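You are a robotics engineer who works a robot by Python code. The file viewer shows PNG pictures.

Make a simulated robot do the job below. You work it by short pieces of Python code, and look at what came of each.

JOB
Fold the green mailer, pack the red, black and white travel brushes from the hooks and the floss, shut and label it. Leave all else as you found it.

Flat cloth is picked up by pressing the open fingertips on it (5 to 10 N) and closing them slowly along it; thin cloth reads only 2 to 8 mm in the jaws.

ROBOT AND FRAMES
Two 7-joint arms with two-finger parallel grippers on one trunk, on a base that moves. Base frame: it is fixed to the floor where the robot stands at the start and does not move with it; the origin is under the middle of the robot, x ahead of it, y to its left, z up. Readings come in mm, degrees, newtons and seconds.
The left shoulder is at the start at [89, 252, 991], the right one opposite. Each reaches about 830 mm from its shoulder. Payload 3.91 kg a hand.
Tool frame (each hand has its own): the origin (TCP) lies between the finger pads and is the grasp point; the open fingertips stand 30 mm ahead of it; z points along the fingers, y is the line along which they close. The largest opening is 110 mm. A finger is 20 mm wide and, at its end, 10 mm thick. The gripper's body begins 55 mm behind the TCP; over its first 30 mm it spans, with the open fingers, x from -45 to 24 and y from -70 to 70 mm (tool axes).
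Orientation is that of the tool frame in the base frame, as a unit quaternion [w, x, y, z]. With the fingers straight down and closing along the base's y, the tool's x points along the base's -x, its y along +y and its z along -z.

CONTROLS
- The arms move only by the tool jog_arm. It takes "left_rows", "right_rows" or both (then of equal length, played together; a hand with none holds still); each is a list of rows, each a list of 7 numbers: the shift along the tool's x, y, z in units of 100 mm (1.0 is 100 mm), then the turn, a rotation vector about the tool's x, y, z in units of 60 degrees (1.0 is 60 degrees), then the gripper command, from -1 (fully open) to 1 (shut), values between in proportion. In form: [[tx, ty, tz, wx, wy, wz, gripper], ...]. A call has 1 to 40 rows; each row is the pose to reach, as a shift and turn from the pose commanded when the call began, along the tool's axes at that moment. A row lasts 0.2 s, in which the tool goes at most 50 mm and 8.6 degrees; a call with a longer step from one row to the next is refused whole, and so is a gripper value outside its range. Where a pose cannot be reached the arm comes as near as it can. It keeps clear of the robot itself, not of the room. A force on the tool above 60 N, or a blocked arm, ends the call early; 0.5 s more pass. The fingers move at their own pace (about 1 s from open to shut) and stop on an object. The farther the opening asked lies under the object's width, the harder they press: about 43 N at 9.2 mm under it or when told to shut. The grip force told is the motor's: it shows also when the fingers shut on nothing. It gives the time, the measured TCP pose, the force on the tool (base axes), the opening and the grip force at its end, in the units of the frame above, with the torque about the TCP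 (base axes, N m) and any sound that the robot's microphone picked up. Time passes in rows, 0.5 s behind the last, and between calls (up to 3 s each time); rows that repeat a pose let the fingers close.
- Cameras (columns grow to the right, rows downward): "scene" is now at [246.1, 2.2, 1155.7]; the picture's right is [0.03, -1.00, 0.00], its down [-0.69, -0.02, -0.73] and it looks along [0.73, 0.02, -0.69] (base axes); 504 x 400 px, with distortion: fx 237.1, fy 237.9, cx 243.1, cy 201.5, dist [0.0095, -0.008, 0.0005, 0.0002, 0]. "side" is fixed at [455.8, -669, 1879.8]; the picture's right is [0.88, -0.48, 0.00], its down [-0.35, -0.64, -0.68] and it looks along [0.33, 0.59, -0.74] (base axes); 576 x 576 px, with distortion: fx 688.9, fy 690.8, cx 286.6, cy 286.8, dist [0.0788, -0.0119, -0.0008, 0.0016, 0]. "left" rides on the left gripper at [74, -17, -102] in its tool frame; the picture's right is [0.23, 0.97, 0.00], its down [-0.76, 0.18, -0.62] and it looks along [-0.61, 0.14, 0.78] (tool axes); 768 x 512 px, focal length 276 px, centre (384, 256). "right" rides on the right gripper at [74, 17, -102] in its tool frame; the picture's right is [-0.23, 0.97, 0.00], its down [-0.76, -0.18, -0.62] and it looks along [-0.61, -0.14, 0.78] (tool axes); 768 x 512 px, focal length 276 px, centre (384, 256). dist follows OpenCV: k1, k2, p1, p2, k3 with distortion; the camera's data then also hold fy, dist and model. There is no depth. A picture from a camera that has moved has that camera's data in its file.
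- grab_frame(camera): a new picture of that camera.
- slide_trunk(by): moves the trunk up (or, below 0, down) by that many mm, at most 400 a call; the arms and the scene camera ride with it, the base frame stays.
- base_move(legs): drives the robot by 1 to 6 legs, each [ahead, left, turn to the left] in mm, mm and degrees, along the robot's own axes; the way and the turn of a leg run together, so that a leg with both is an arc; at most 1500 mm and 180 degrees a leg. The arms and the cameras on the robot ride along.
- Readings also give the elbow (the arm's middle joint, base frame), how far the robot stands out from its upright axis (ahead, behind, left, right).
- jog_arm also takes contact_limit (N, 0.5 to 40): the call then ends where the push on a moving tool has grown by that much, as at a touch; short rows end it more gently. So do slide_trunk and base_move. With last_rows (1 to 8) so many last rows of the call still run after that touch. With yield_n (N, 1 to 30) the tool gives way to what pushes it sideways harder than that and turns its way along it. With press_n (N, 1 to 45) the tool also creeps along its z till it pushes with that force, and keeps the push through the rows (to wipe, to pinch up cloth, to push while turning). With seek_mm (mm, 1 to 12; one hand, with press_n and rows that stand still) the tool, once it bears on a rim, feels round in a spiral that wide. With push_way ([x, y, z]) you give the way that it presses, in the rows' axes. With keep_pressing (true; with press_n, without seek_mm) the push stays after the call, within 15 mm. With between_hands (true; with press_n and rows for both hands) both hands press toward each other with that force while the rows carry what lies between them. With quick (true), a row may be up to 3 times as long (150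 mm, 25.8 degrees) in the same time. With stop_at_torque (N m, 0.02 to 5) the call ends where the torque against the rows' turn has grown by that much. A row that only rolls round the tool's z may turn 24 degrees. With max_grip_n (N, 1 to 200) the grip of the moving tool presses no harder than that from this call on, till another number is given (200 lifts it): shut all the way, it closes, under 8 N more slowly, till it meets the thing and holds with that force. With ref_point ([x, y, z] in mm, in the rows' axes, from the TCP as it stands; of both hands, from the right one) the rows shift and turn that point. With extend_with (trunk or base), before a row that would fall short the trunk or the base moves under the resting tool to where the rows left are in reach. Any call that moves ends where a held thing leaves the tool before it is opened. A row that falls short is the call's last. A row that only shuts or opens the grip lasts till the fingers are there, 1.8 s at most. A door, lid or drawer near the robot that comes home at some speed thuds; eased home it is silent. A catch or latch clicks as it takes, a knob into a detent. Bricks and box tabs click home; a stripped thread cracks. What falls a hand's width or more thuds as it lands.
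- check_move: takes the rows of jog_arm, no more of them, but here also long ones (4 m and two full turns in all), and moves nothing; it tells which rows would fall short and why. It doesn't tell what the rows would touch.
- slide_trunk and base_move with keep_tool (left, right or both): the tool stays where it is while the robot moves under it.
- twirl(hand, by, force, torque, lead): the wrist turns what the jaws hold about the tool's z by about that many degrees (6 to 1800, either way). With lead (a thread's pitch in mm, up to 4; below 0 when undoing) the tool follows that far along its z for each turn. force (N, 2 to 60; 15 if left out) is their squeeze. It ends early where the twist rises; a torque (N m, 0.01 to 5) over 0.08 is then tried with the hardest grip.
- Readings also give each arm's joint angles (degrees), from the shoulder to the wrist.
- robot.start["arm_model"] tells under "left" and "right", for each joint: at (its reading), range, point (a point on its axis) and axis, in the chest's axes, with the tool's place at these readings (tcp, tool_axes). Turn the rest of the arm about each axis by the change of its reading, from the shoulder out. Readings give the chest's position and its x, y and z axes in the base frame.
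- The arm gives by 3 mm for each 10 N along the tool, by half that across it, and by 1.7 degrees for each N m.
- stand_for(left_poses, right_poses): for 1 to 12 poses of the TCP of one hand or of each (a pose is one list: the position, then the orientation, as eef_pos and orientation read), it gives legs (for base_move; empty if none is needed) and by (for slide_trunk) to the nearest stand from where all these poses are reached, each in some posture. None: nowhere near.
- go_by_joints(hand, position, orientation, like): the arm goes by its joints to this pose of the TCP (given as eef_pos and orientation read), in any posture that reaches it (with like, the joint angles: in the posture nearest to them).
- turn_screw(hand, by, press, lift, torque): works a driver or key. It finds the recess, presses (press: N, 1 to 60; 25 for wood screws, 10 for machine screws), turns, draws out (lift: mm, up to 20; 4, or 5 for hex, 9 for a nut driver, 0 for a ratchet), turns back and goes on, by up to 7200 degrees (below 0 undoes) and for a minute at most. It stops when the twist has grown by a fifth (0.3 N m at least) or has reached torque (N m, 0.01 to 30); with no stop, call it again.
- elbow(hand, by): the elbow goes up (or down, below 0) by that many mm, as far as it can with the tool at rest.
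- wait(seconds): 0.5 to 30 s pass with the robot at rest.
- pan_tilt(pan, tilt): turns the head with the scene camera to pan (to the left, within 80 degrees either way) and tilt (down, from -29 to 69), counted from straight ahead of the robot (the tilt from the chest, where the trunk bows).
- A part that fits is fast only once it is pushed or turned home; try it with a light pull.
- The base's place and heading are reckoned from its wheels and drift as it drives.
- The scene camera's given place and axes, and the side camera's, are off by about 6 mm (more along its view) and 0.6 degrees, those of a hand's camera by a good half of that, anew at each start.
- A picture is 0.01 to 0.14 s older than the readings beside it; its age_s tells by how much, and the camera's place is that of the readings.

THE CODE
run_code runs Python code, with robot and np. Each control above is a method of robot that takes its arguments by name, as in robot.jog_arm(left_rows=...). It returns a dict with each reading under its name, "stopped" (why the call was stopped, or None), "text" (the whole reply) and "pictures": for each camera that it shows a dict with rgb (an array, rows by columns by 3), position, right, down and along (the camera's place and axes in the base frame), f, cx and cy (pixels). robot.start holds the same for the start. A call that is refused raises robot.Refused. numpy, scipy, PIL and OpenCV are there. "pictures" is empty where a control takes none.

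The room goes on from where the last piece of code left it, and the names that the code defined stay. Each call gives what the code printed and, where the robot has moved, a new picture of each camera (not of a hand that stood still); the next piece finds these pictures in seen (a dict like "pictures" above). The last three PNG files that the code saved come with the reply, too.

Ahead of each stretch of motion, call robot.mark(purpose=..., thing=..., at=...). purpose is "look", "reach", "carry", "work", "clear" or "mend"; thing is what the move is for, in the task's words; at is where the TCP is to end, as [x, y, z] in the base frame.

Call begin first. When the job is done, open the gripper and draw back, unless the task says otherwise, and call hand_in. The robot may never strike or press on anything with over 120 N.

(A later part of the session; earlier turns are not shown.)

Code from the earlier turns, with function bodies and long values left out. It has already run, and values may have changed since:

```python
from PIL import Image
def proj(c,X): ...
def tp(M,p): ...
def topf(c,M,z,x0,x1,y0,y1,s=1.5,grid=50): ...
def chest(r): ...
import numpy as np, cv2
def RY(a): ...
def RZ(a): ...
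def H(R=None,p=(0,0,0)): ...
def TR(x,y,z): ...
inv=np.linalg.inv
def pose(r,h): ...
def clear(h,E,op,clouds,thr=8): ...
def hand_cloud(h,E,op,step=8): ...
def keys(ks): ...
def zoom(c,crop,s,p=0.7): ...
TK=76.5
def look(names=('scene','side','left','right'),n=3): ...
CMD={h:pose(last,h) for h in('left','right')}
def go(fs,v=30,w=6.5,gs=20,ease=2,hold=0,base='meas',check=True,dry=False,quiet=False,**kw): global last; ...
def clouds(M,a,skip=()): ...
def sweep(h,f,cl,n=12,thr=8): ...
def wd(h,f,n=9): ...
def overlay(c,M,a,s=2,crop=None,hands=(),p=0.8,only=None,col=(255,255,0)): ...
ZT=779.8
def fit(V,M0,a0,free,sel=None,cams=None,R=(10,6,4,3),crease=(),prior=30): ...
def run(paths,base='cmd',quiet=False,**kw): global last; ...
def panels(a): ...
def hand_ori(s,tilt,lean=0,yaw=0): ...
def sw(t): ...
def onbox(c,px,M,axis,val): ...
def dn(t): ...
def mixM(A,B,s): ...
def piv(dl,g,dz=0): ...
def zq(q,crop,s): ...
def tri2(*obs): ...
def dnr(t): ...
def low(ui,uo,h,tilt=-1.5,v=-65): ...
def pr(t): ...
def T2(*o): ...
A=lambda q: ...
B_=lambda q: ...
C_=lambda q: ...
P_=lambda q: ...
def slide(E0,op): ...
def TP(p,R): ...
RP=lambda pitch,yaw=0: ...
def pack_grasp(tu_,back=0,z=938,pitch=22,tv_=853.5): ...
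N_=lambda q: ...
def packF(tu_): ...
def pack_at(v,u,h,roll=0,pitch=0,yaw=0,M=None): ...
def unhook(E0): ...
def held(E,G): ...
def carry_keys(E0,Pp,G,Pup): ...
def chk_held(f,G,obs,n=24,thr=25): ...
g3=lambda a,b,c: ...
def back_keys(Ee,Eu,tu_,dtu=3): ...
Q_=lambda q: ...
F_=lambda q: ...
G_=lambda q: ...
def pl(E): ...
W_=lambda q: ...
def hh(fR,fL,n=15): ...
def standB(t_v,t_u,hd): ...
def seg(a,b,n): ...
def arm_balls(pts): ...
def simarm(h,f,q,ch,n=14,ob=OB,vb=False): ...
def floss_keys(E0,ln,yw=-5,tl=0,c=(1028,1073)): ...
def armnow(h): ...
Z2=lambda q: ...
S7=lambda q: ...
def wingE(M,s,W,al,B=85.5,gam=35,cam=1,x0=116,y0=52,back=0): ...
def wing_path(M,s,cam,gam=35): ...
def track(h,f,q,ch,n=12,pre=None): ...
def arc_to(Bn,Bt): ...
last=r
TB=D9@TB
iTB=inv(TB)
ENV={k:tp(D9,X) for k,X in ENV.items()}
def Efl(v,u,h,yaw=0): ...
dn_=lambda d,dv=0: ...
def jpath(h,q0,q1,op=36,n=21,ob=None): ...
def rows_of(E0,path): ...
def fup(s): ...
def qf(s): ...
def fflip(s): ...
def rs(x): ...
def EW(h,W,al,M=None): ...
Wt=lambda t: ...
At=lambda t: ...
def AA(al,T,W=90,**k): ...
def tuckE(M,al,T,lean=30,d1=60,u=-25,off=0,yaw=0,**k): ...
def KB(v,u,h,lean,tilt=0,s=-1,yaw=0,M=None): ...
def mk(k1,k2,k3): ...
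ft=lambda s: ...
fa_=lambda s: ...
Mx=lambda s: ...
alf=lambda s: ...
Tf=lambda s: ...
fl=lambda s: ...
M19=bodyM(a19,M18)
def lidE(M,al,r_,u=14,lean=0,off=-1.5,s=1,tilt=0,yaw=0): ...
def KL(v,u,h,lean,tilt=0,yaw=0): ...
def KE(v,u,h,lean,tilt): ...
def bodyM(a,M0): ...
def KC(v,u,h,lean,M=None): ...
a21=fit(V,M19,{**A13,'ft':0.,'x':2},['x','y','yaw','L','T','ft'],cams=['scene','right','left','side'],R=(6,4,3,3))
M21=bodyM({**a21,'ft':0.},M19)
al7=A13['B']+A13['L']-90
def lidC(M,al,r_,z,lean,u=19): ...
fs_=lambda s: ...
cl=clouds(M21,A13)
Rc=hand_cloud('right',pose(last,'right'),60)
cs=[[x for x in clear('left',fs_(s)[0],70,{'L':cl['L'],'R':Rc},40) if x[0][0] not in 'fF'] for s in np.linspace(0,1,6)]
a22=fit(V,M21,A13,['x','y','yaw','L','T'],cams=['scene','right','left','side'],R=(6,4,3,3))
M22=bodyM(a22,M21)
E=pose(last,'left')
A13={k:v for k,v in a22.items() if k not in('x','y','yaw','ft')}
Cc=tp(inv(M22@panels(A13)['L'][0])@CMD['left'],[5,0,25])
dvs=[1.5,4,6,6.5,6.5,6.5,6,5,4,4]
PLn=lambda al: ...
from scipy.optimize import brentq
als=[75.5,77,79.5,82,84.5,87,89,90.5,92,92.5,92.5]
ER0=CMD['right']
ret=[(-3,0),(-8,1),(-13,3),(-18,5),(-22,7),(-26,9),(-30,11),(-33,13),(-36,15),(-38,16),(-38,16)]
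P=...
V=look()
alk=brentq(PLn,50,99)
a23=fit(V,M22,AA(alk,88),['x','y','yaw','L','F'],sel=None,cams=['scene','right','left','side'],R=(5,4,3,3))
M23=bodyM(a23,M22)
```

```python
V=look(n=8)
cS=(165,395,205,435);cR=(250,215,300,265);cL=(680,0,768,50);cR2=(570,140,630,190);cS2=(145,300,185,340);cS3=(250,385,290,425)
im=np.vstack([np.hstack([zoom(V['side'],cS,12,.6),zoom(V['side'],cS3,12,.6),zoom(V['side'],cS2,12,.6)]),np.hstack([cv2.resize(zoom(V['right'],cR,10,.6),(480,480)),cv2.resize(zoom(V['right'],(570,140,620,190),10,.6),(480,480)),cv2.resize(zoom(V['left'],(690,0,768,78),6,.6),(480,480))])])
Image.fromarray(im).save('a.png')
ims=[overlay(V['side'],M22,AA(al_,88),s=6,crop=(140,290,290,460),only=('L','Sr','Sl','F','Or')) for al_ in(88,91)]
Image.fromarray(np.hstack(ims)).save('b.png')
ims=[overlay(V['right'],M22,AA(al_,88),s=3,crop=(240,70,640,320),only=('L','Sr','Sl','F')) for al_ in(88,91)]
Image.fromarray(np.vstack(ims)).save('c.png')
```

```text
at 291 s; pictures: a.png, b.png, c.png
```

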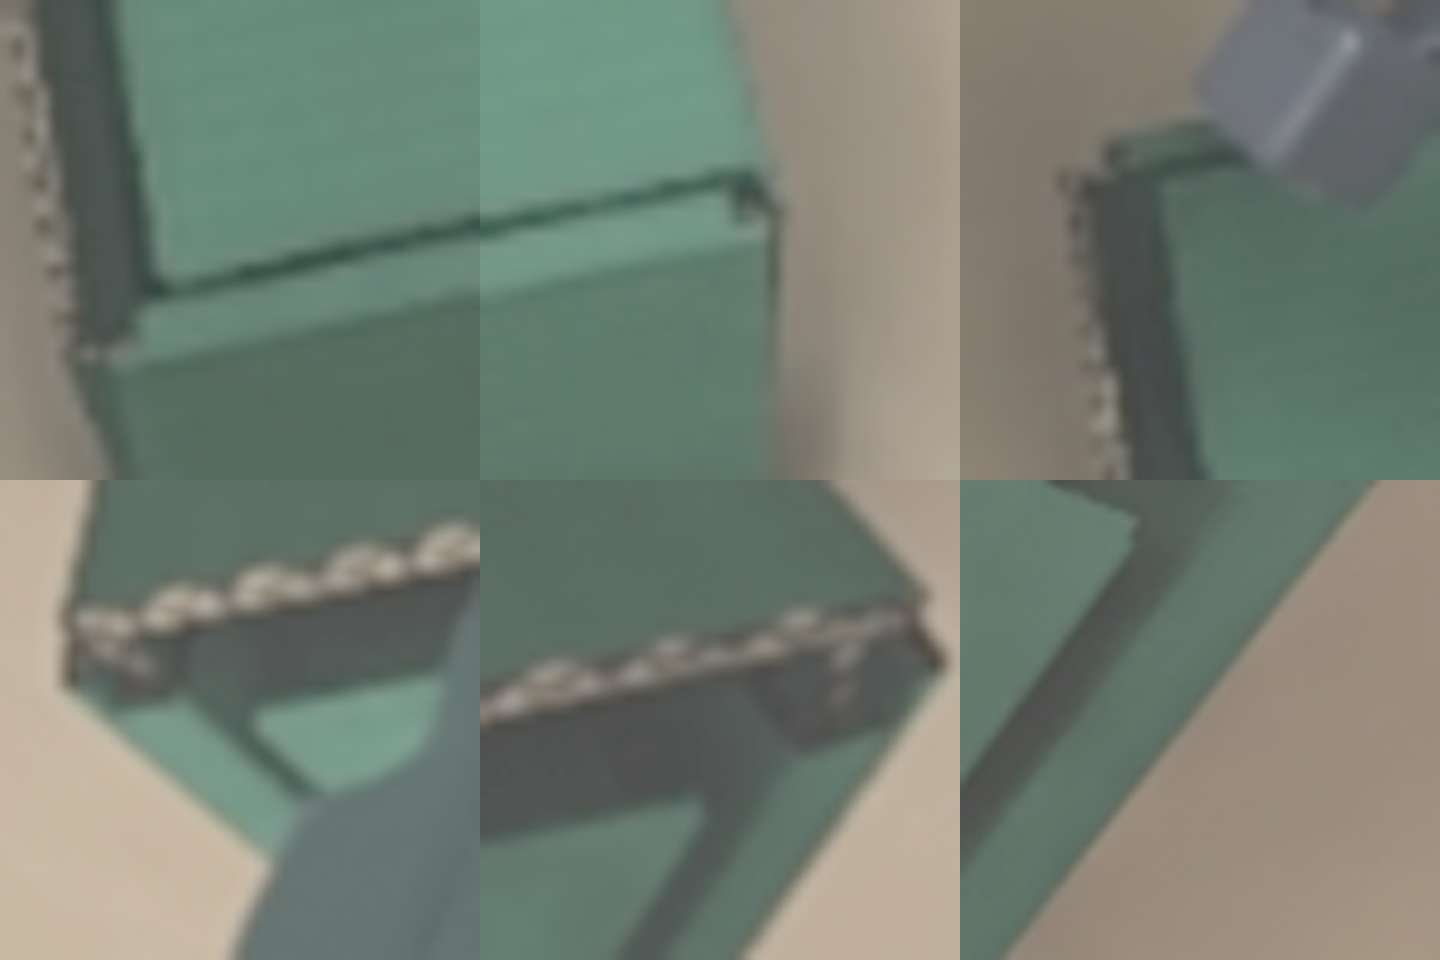

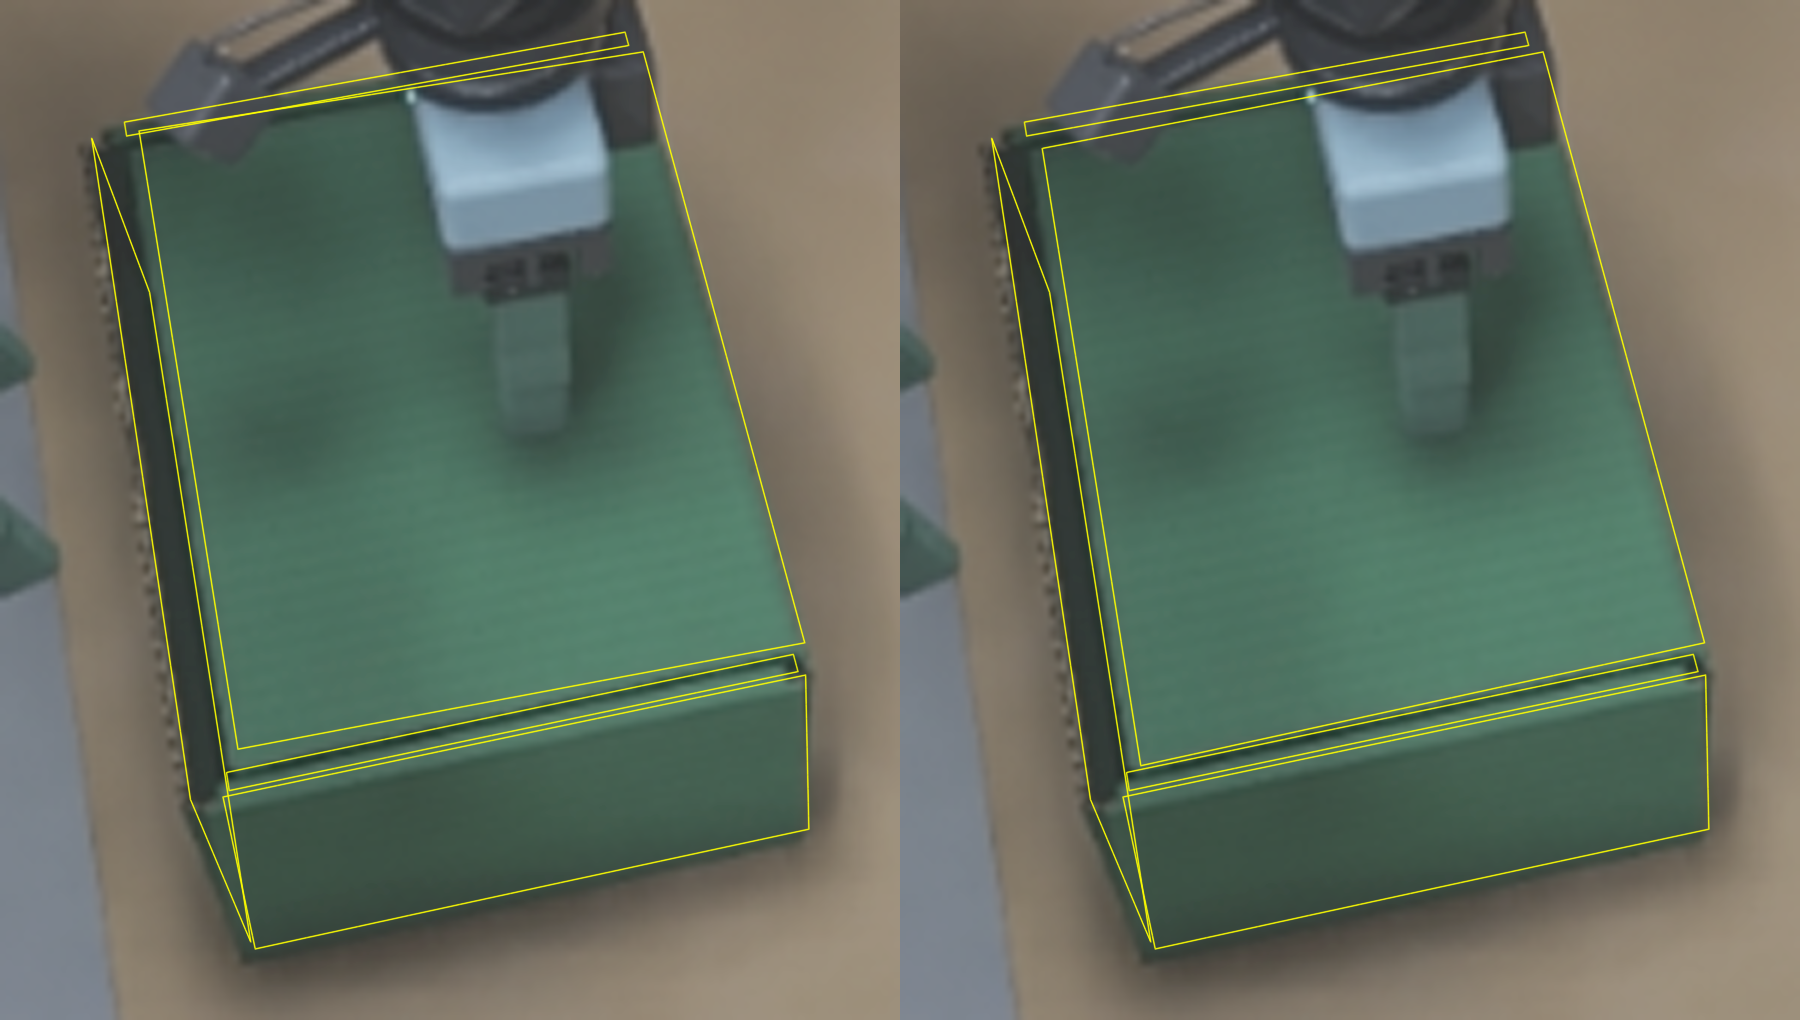

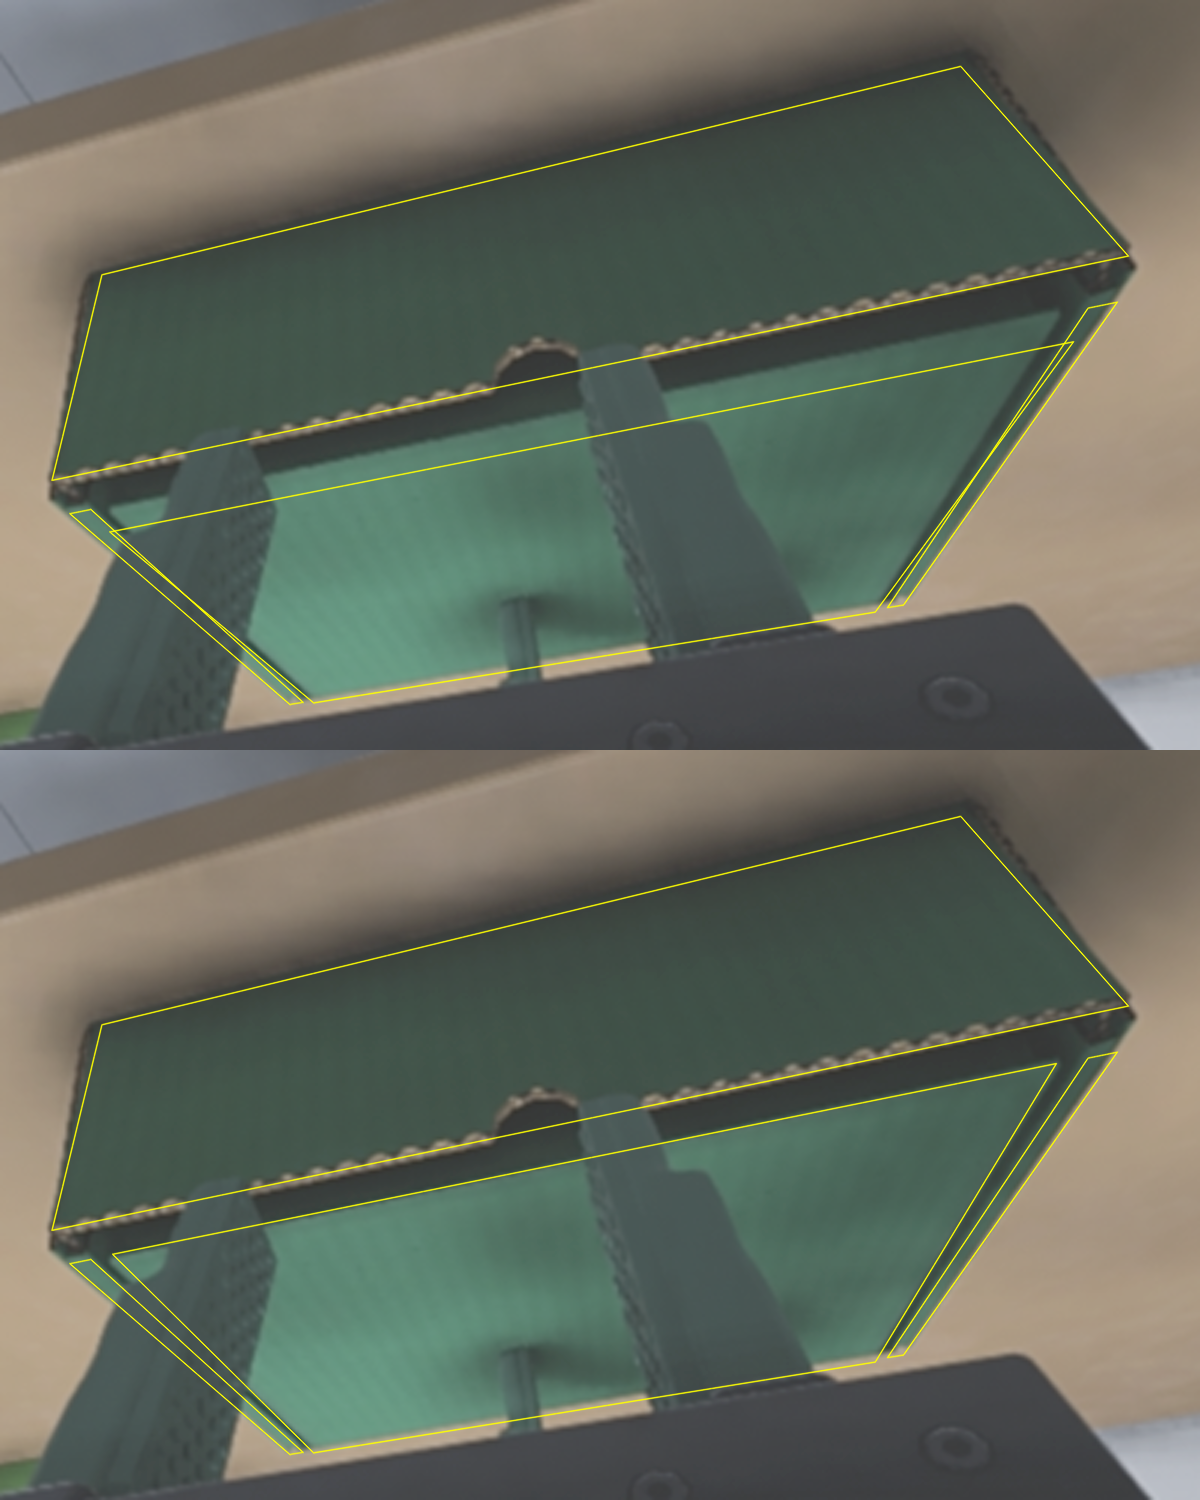

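```python
def RL(p,roll=0,yaw=0):
    R=np.c_[[0,-1,0],[0,0,-1],[1,0,0]];return RZ(yaw)@RY(p)@R@RZ(roll)
print(np.round(RL(10),2),np.linalg.det(RL(10)))
ER0=CMD['right'];Q=iTB@ER0;print(np.round(Q,2),np.round(RL(67,90),2),np.round(RL(67,-90),2))
Epre=TP([562,-303,892],RL(14))
sgn=1 if np.abs(RL(67,90)-Q[:3,:3]).sum()<np.abs(RL(67,-90)-Q[:3,:3]).sum() else -1
fRl=keys([(ER0,60),(TP([545,90,925],RL(60,72*sgn)),54),(TP([545,-140,925],RL(38,34*sgn)),42),(Epre,30)])
EL0=pose(last,'left')
ELh=KB(48,-14,160,0,0,1,0,M22)
fLh=keys([(EL0,70),(M22@TR(2,-2,25)@inv(M22)@EL0,62),(ELh,40)])
CL=clouds(M22,AA(91,88));ch=chest(last)
sweep('right',fRl,{**CL,**ENV},n=15,thr=35);print(wd('right',fRl),hh(fRl,fLh,n=6))
print(simarm('right',fRl,last['right_joint angles'],ch,ob=ENV))
CMD['left']=EL0
go({'right':fRl,'left':fLh},v=42,w=7.5,dry=True)
rest=[(TP([625,-305,858],RL(0)),0),(TP([560,-305,900],RL(0)),0),(TP([600,-40,920],RL(5)),0),(TP([630,219,885],RL(10)),0)]
print(robot.check_move(right_rows=rows_of(ER0,[fRl(s) for s in np.linspace(0,1,10)]+rest))['text'])
```

```text
[[ 0.  -0.2  1. ]
 [-1.   0.   0. ]
 [ 0.  -1.  -0.2]] 1.0000000000000002
[[ -0.9   0.    0.4 535.5]
 [  0.    1.   -0.  212. ]
 [ -0.4  -0.   -0.9 925.3]
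 [  0.    0.    0.    1. ]] [[-0.9 -0.   0.4]
 [-0.   1.   0. ]
 [-0.4 -0.  -0.9]] [[ 0.9 -0.   0.4]
 [-0.  -1.   0. ]
 [ 0.4 -0.  -0.9]]
[376. 327. 287. 259. 247. 259. 293. 347. 421.] [44, 101, 194, 292, 390, 482]
({'table': (200, 1.0), 'packs': (263, 0.0), 'board': (345, 0.0), 'card': (463, 0.0), 'printer': (211, 1.0)}, [103.0, 99.0, -132.0, 109.0, -77.0, -36.0, 68.0], np.float64(0.0), [147.0, -343.0, 1175.0])
17 rows; right hand would fall short: row 7, 8, 9, 10, 11, 12 (row 7: joint 4 at its end (1 is at the shoulder); short by 35.0 mm and 7.0 degrees; another posture of the arm reaches the last pose; with extend_with the robot looks for a place from which the rows are in reach)
right hand would fall short: row 5, 6, 7, 8 (row 5: joint 4 at its end (1 is at the shoulder); short by 30.0 mm and 6.0 degrees; another posture of the arm reaches the last pose; with extend_with the robot looks for a place from which the rows are in reach)
at 291 s; pictures: scene, side
```

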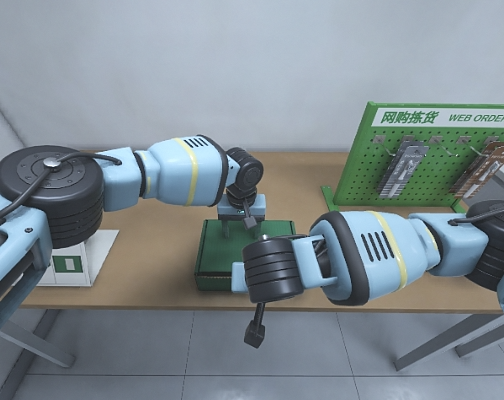

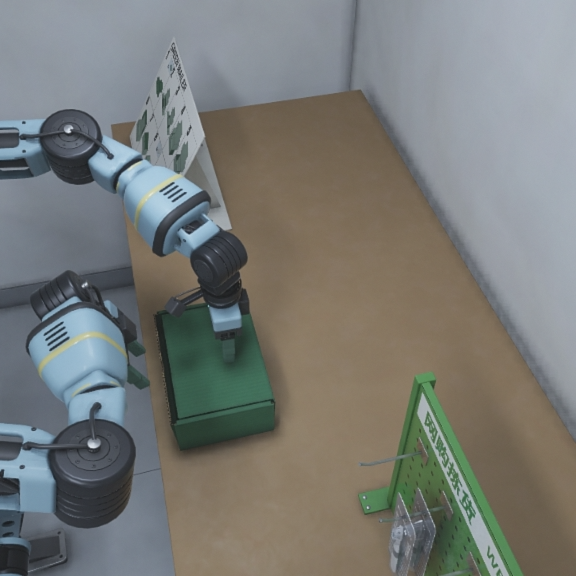

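```python
fRl=keys([(ER0,60),(TP([562,90,918],RL(56,74*sgn)),54),(TP([592,-50,898],RL(35,45*sgn)),46),(TP([580,-185,892],RL(21,17*sgn)),38),(Epre,30)])
sweep('right',fRl,{**CL,**ENV},n=21,thr=35);print(wd('right',fRl),hh(fRl,fLh,n=6))
print(simarm('right',fRl,last['right_joint angles'],ch,ob=ENV))
go({'right':fRl,'left':fLh},v=42,w=7.5,dry=True)
rest=[(TP([625,-305,858],RL(0)),0),(TP([570,-290,890],RL(0)),0),(TP([600,-40,905],RL(5)),0),(TP([620,100,905],RL(8)),0),(TP([630,219,885],RL(10)),0),(TP([580,219,890],RL(10)),0)]
print(robot.check_move(right_rows=rows_of(ER0,[fRl(s) for s in np.linspace(0,1,10)]+rest))['text'])
```

```text
[376. 329. 295. 281. 293. 311. 340. 379. 421.] [44, 93, 186, 286, 388, 482]
({'table': (198, 0.85), 'packs': (263, 0.0), 'board': (345, 0.0), 'card': (463, 0.0), 'printer': (203, 0.85)}, [95.0, 98.0, -125.0, 109.0, -77.0, -38.0, 68.0], np.float64(0.0), [153.0, -344.0, 1180.0])
17 rows; every row is in reach
every row is in reach
at 291 s; pictures: scene, side
```

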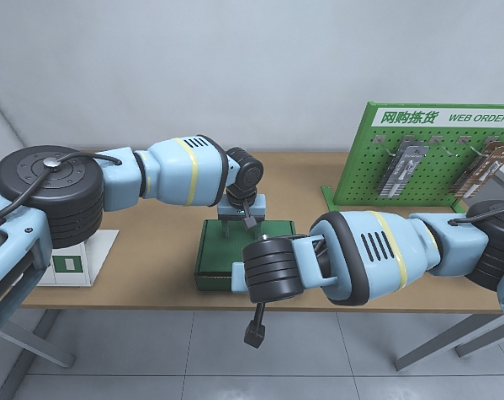

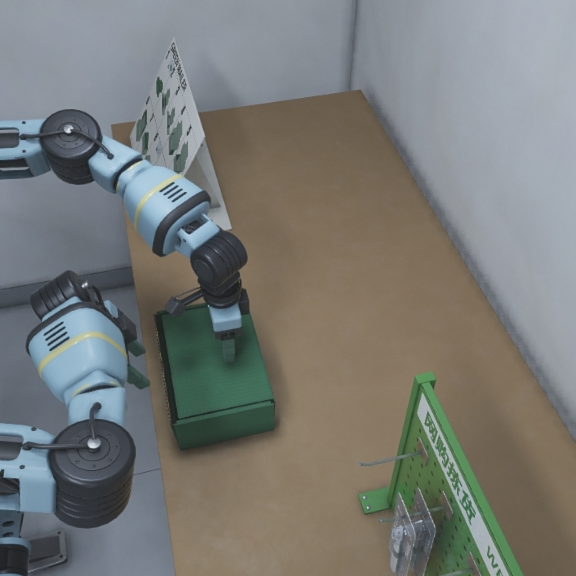

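```python
Epre=TP([556,-303,900],RL(17))
fRl=keys([(ER0,60),(TP([562,90,918],RL(56,74*sgn)),54),(TP([592,-50,900],RL(36,45*sgn)),46),(TP([574,-185,898],RL(23,17*sgn)),38),(Epre,30)])
robot.mark(purpose='reach',thing='label',at=TP([622,-303,858],RL(0))[:3,3].tolist())
r=go({'right':fRl,'left':fLh},v=40,w=7)
V=look(n=8)
Image.fromarray(zoom(V['scene'],(400,210,504,290),10,.9)).save('a.png')
Image.fromarray(zoom(V['right'],(200,0,620,330),3,.9)).save('b.png')
Image.fromarray(zoom(V['side'],(120,270,320,470),5,.8)).save('c.png')
```

```text
right 18 rows; off target (tool) [ 1.  -1.3  1.1] [ 0.2 -0.5 -0.2] q [ 100.  101. -126.  111.  -75.  -30.   65.]
left 18 rows; off target (tool) [0.1 1.7 1.4] [-0.   0.2  0.3] q [ 115.   -5. -110.   47.  108.  -79.   48.]
   time: 294.8
   left_eef_pos: [760.2, 44.8, 969.5]
   left_orientation: [-0.002, 0.125, 0.992, 0.0]
   left_wrist_force: [0.5, -0.3, -0.7]
   left_torque: [0.02, 0.0, -0.02]
   left_finger_gap: 40.6
   left_finger_force: 0.0
   right_eef_pos: [450.2, -424.3, 909.7]
   right_orientation: [0.37, -0.499, 0.629, -0.467]
   right_wrist_force: [-0.4, 0.3, -0.8]
   right_torque: [0.01, 0.0, -0.03]
   right_finger_gap: 30.0
   right_finger_force: 0.0
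at 295 s; pictures: scene, right, left, side, a.png, b.png, c.png
```

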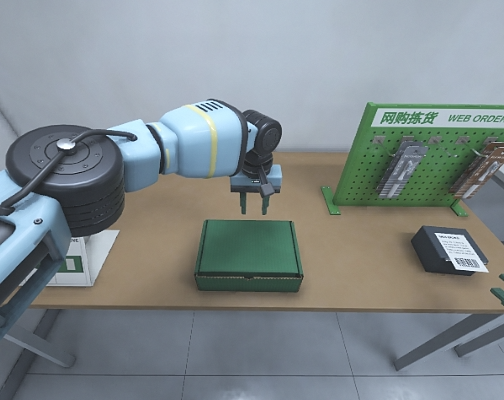

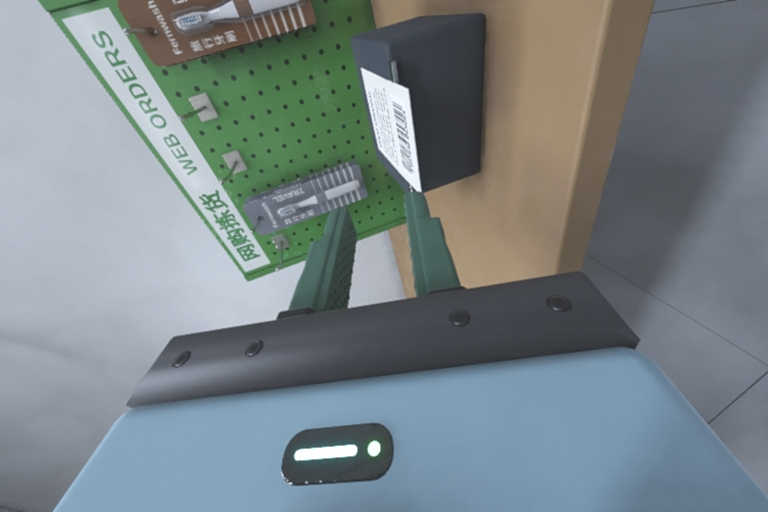

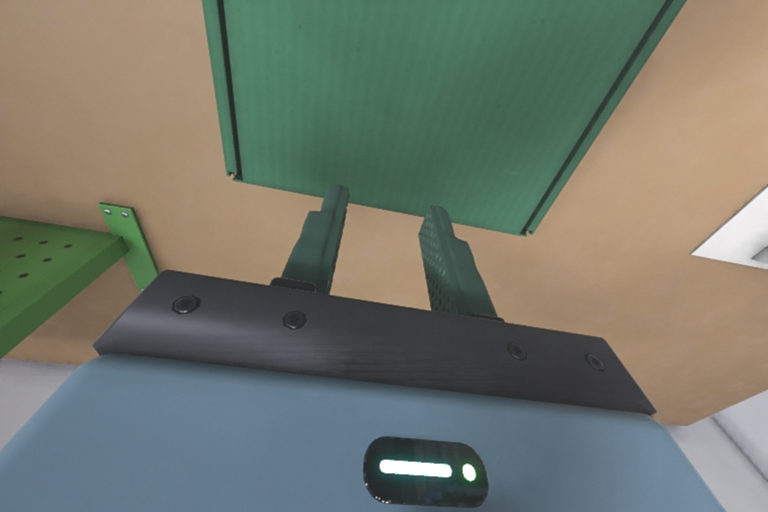

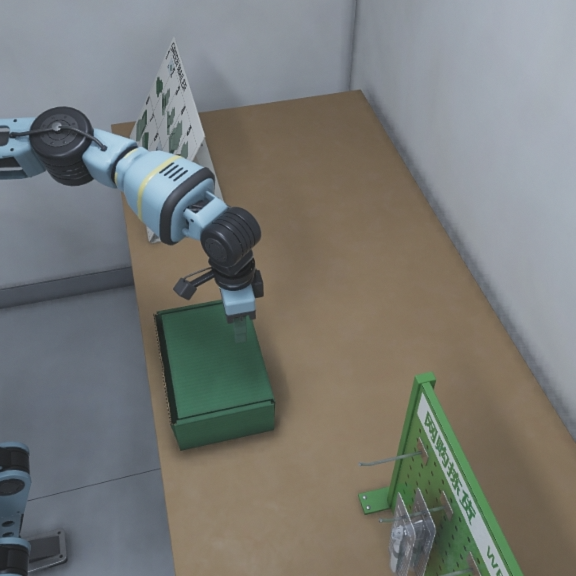

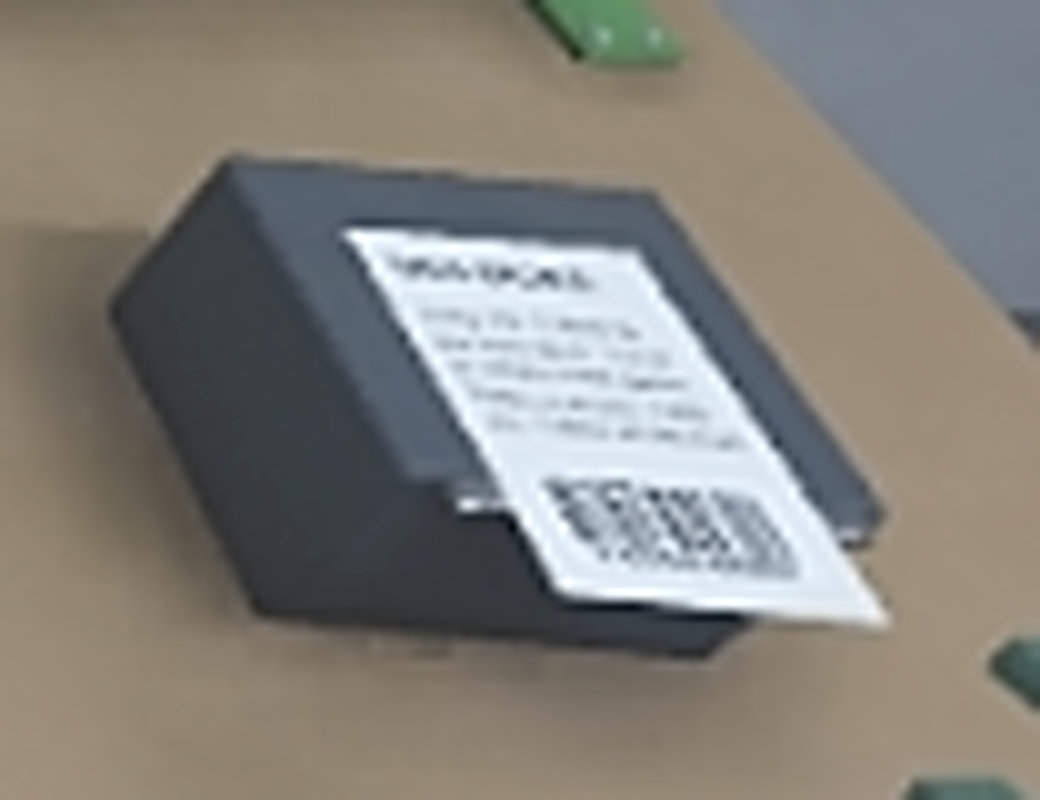

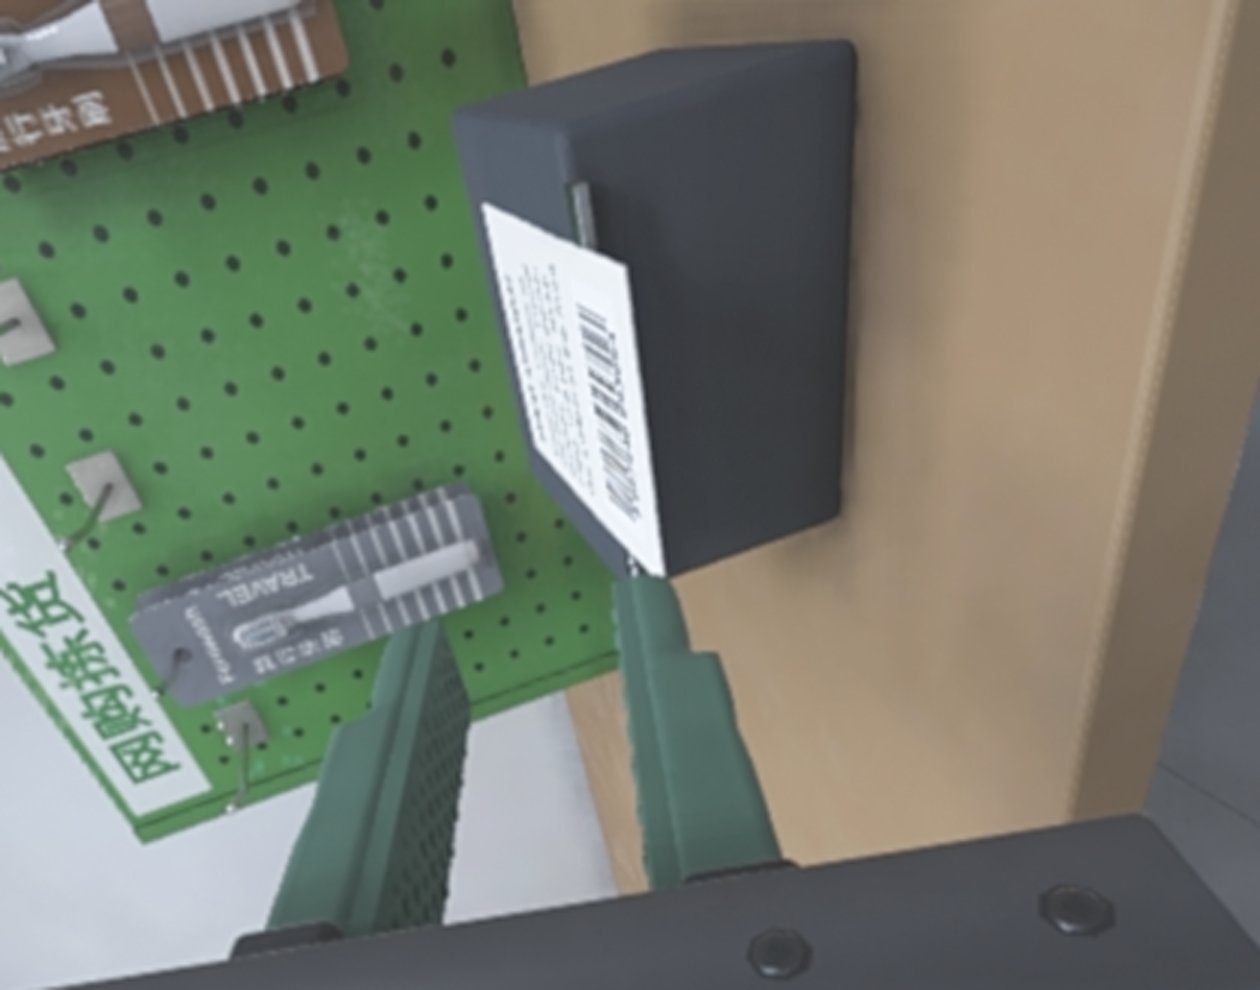

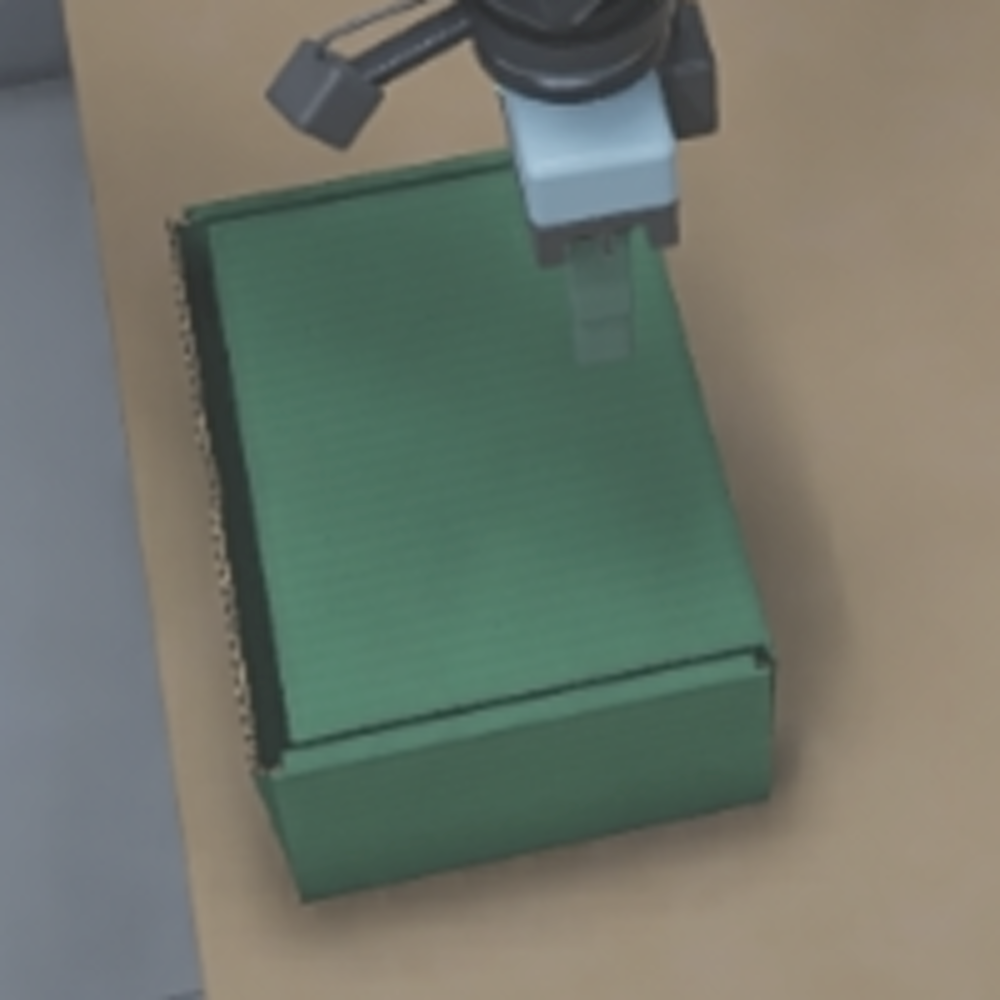

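```python
S_=lambda q:(V['scene'],zq(q,(400,210),10));R_=lambda q:(V['right'],zq(q,(200,0),3))
pts_={'bl':((343,230),(536,445)),'br':((640,250),(482,204)),'fr':((889,626),(626,266)),'fl':((562,594),(664,576)),'barR':((865,538),(582,185)),'barL':((460,503),(632,570)),'Pbr':((657,190),(455,115)),'Pfr':((888,520),(565,125))}
LP={}
for k,(a_,b_) in pts_.items():
    LP[k],e=T2(S_(a_),R_(b_));print(k,LP[k],e)
for a_,b_ in(('bl','br'),('fl','fr'),('bl','fl'),('br','fr')): d=LP[a_]-LP[b_];print(a_,b_,np.linalg.norm(d).round(1),d.round(1))
for q in((855,42),(840,513)): print(onbox(V['right'],zq(q,(200,0),3),TB,2,ZT).round(1))
for q in((712,660),(255,613),(110,315)): print(onbox(V['scene'],zq(q,(400,210),10),TB,2,ZT).round(1))
zl=np.mean([LP[k][2] for k in('bl','br','fl','fr')])
Image.fromarray(np.hstack([topf(V['right'],TB,zl,585,745,-365,-245,s=5,grid=20),topf(V['scene'],TB,zl,585,745,-365,-245,s=5,grid=20)])).save('a.png')
```

```text
bl [ 728.9 -284.2  857.1] 0.0
br [ 721.3 -360.   858.7] 1.3
fr [ 607.5 -349.8  856.5] 0.5
fl [ 616.1 -276.3  855.4] 0.2
barR [ 633.3 -363.3  854.6] 0.8
barL [ 642.5 -267.3  855.2] 0.9
Pbr [ 745.8 -382.4  855.4] 1.6
Pfr [ 639.2 -373.9  854. ] 0.6
bl br 76.2 [ 7.6 75.8 -1.6]
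fl fr 74.0 [ 8.6 73.5 -1.1]
bl fl 113.1 [112.8  -7.9   1.7]
br fr 114.3 [113.8 -10.2   2.2]
[ 646.2 -372.6  779.8]
[ 655.6 -255.2  779.8]
[ 642.5 -380.8  779.8]
[ 654.3 -261.   779.8]
[ 757.3 -270.9  779.8]
at 295 s; pictures: a.png
```

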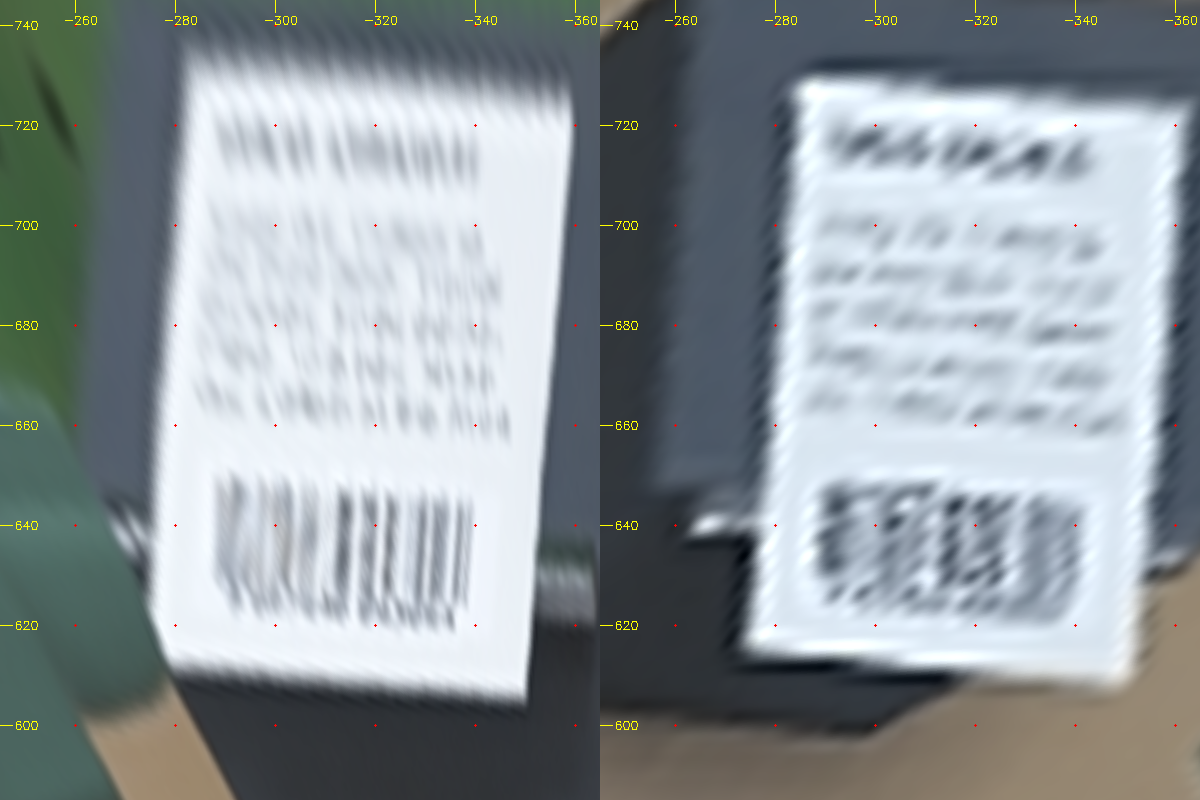

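```python
Rg=RL(0,0,-5.2);Eg=TP([628,-314.6,856.8],Rg)
ER0=CMD['right']
fg=keys([(ER0,30),(TP([580,-309,868],RL(6,0,-3.5)),26),(TP([602,-312.3,857.5],RL(.5,0,-5.2)),23),(Eg,20)])
sweep('right',fg,{'table':ENV['table']},n=6,thr=25)
r=go({'right':fg},v=16,w=4,ease=3,hold=1)
V=look(('scene','right'),n=8)
print(np.round(iTB@pose(last,'right')@TR(0,0,30),2))
Image.fromarray(overlay(V['right'],None,None,s=5,crop=(280,60,480,300),hands=('right',),p=.9)).save('b.png')
Image.fromarray(zoom(V['scene'],(400,210,504,310),9,.9)).save('a.png')
```

```text
0.8 [('body', 'table', 25.0)]
1.0 [('body', 'table', 17.0)]
right 11 rows; off target (tool) [-0.1  1.6  2.2] [ 0.2 -0.2 -0.1] q [  82.   76. -123.   89.  -71.  -64.   75.]
   time: 297.3
   right_eef_pos: [517.9, -449.0, 855.2]
   right_orientation: [-0.413, 0.412, -0.573, 0.576]
   right_wrist_force: [-0.5, -0.2, 0.3]
   right_torque: [0.05, -0.01, -0.01]
   right_finger_gap: 20.7
   right_finger_force: 0.1
[[  -0.1    0.     1.   630.2]
 [  -1.    -0.    -0.1 -314.6]
 [   0.    -1.     0.   855.3]
 [   0.     0.     0.     1. ]]
at 297 s; pictures: scene, right, side, b.png, a.png
```

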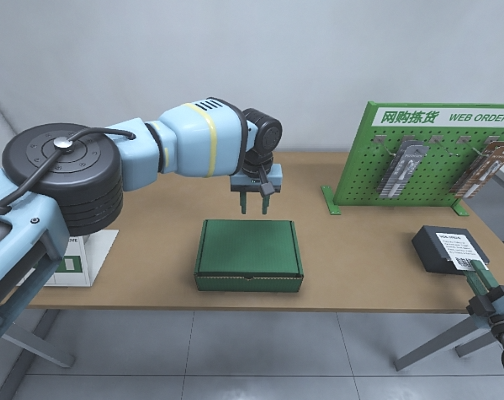

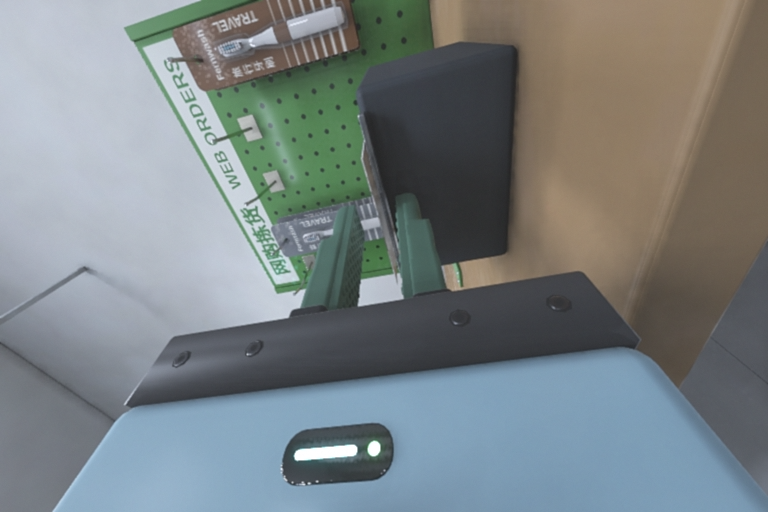

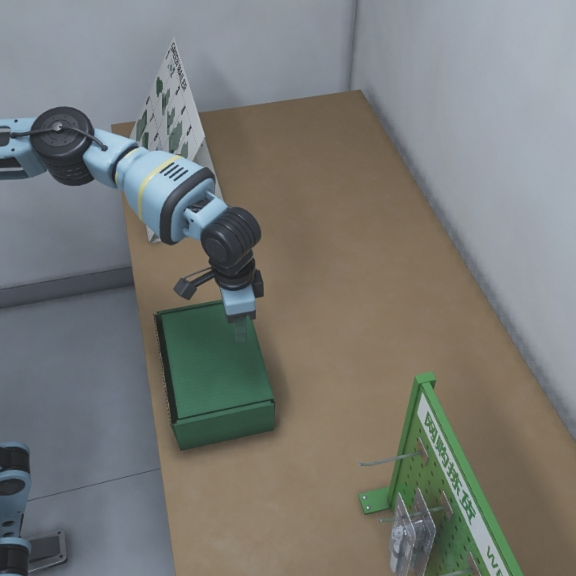

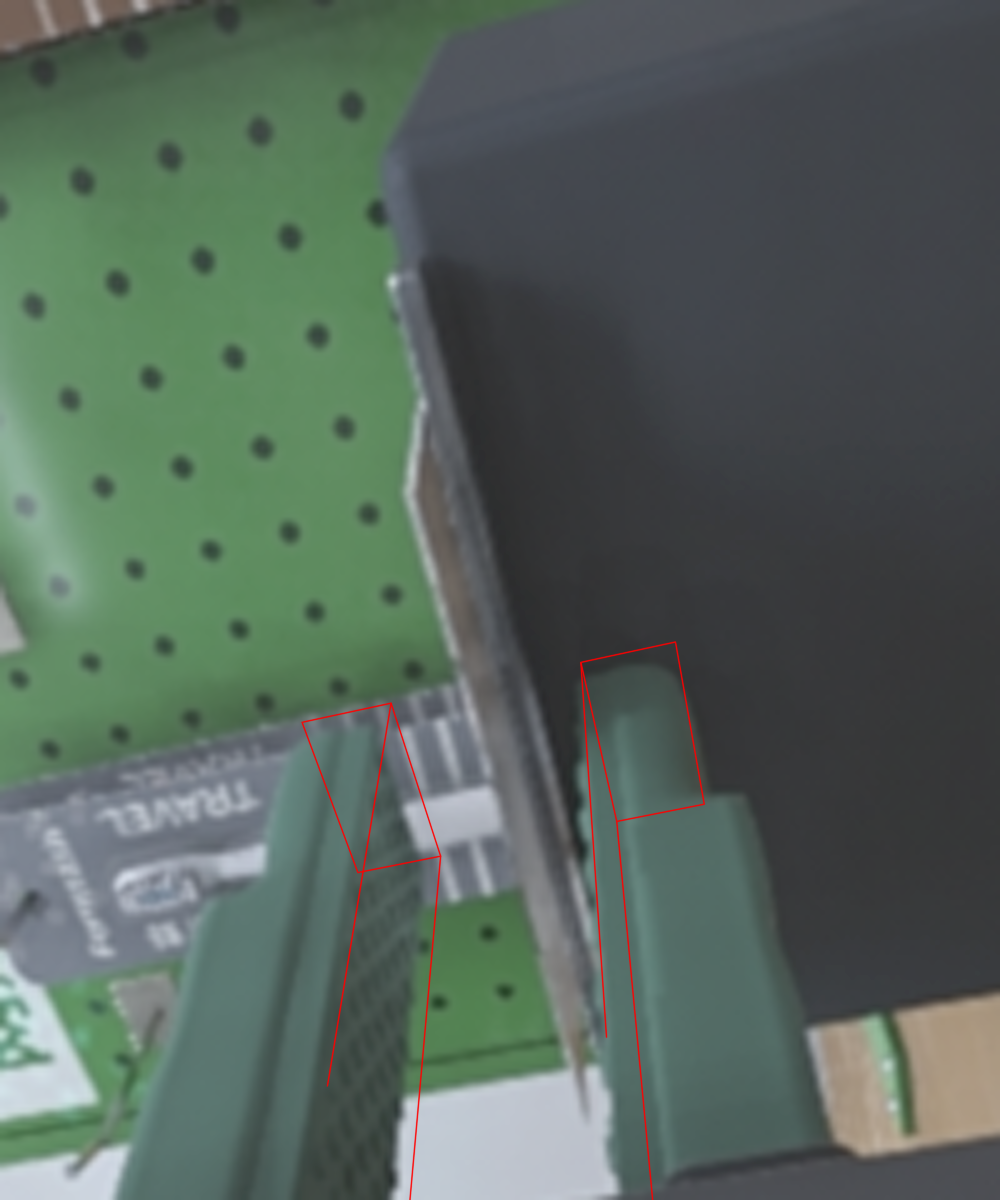

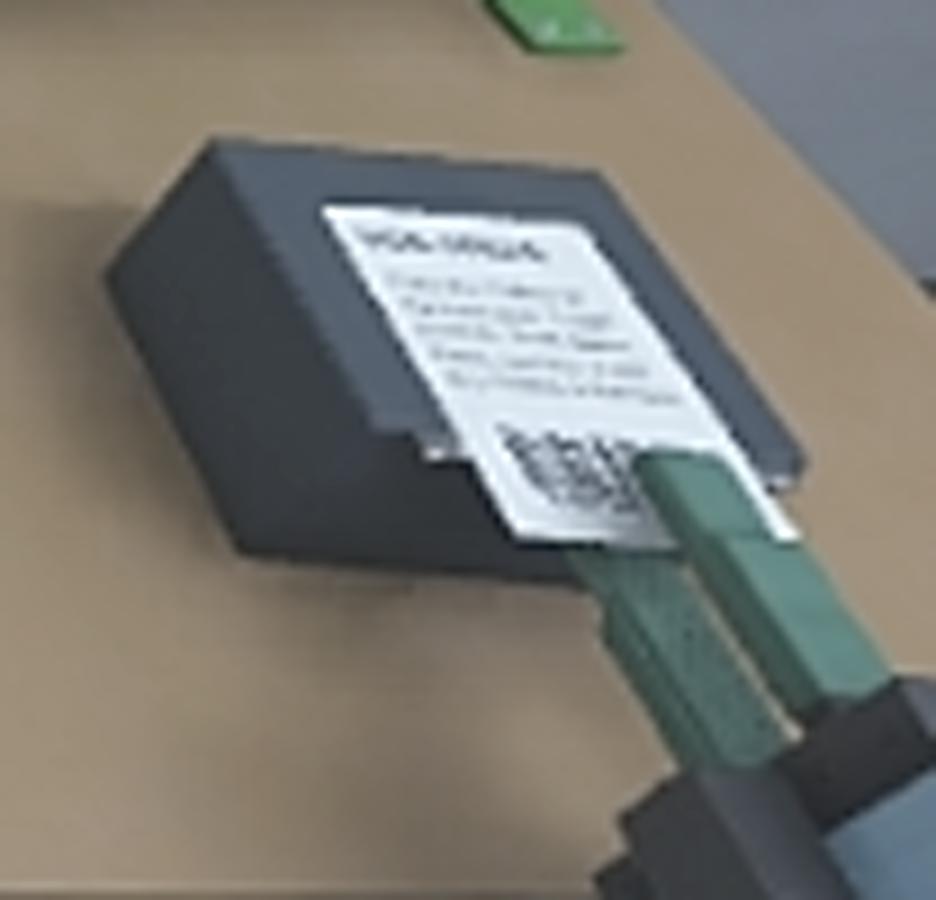

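```python
E=pose(last,'right');iE=inv(E)
S_=lambda q:(V['scene'],zq(q,(400,210),9));R_=lambda q:(V['right'],zq(q,(280,60),5))
for k,a_,b_ in(('fr',(800,542),(408,492)),('fl',(512,538),(588,1115)),('barR',(785,485),(393,281))):
    X,e=tri2(S_(a_),R_(b_));print(k,tp(iE,X).round(1),tp(iTB,X).round(1),round(e,1),'| earlier',tp(iE@TB,LP[k]).round(1),proj(V['right'],tp(TB,LP[k])).round(1),np.round(R_(b_)[1],1))
for k in('bl','br','barL'): print(k,tp(iE@TB,LP[k]).round(1))
```

```text
fr [36.4 -1.2 16.7] [ 613.8 -349.7  856.6] 1.5 | earlier [37.  -1.2 10.4] [[356.6 159.9]] [361.2 158. ]
fl [-37.6   0.9  12.1] [ 615.7 -275.6  854.3] 0.1 | earlier [-36.9  -0.2  12.6] [[395.2 281.7]] [397.2 282.6]
barR [47.9  0.7 37.5] [ 633.6 -362.9  854.7] 0.2 | earlier [48.3  0.8 37.3] [[358.4 115.1]] [358.2 115.8]
bl [-38.8  -1.4 125.7]
br [ 37.3  -2.9 124.7]
barL [-48.2   0.1  38.1]
at 297 s; pictures: none, as the robot has not moved
```

```python
E0=CMD['right']@TR(0,-.5,0)
r=run({'right':[(E0,10),(E0,0),(E0,0)]},quiet=True)
print(last['right_finger_gap'],last['right_finger_force'],last['right_wrist_force'])
GL=None
robot.mark(purpose='carry',thing='label',at=tp(M22,[-68,-18,110]).tolist())
pp=[(E0@TR(0,-u_,-b_),0) for u_,b_ in((1.5,1),(3.5,3),(6,6),(9,9),(12,13),(15,17),(18,21),(21,25))]
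r=run({'right':pp},contact_limit=8)
V=look(('scene','right'),n=8)
Image.fromarray(zoom(V['right'],(280,40,520,300),4,.9)).save('b.png')
Image.fromarray(zoom(V['scene'],(400,210,504,310),9,.9)).save('a.png')
```

```text
right 3 rows; off target (tool) [ 1.4 -1.2  1.9] [ 0.2 -0.2 -0.1] q [  82.   76. -123.   89.  -71.  -64.   75.]
0.2 41.1 [0.1, 0.4, -0.3]
right 8 rows; off target (tool) [0.3 0.7 2.3] [ 0.2 -0.2 -0.1] q [  83.   82. -122.   96.  -72.  -63.   72.]
   time: 300.5
   right_eef_pos: [494.2, -441.3, 877.6]
   right_orientation: [-0.413, 0.412, -0.573, 0.576]
   right_wrist_force: [0.6, 0.1, 0.9]
   right_torque: [0.02, -0.04, 0.03]
   right_finger_gap: 0.2
   right_finger_force: 40.9
at 301 s; pictures: scene, right, side, b.png, a.png
```

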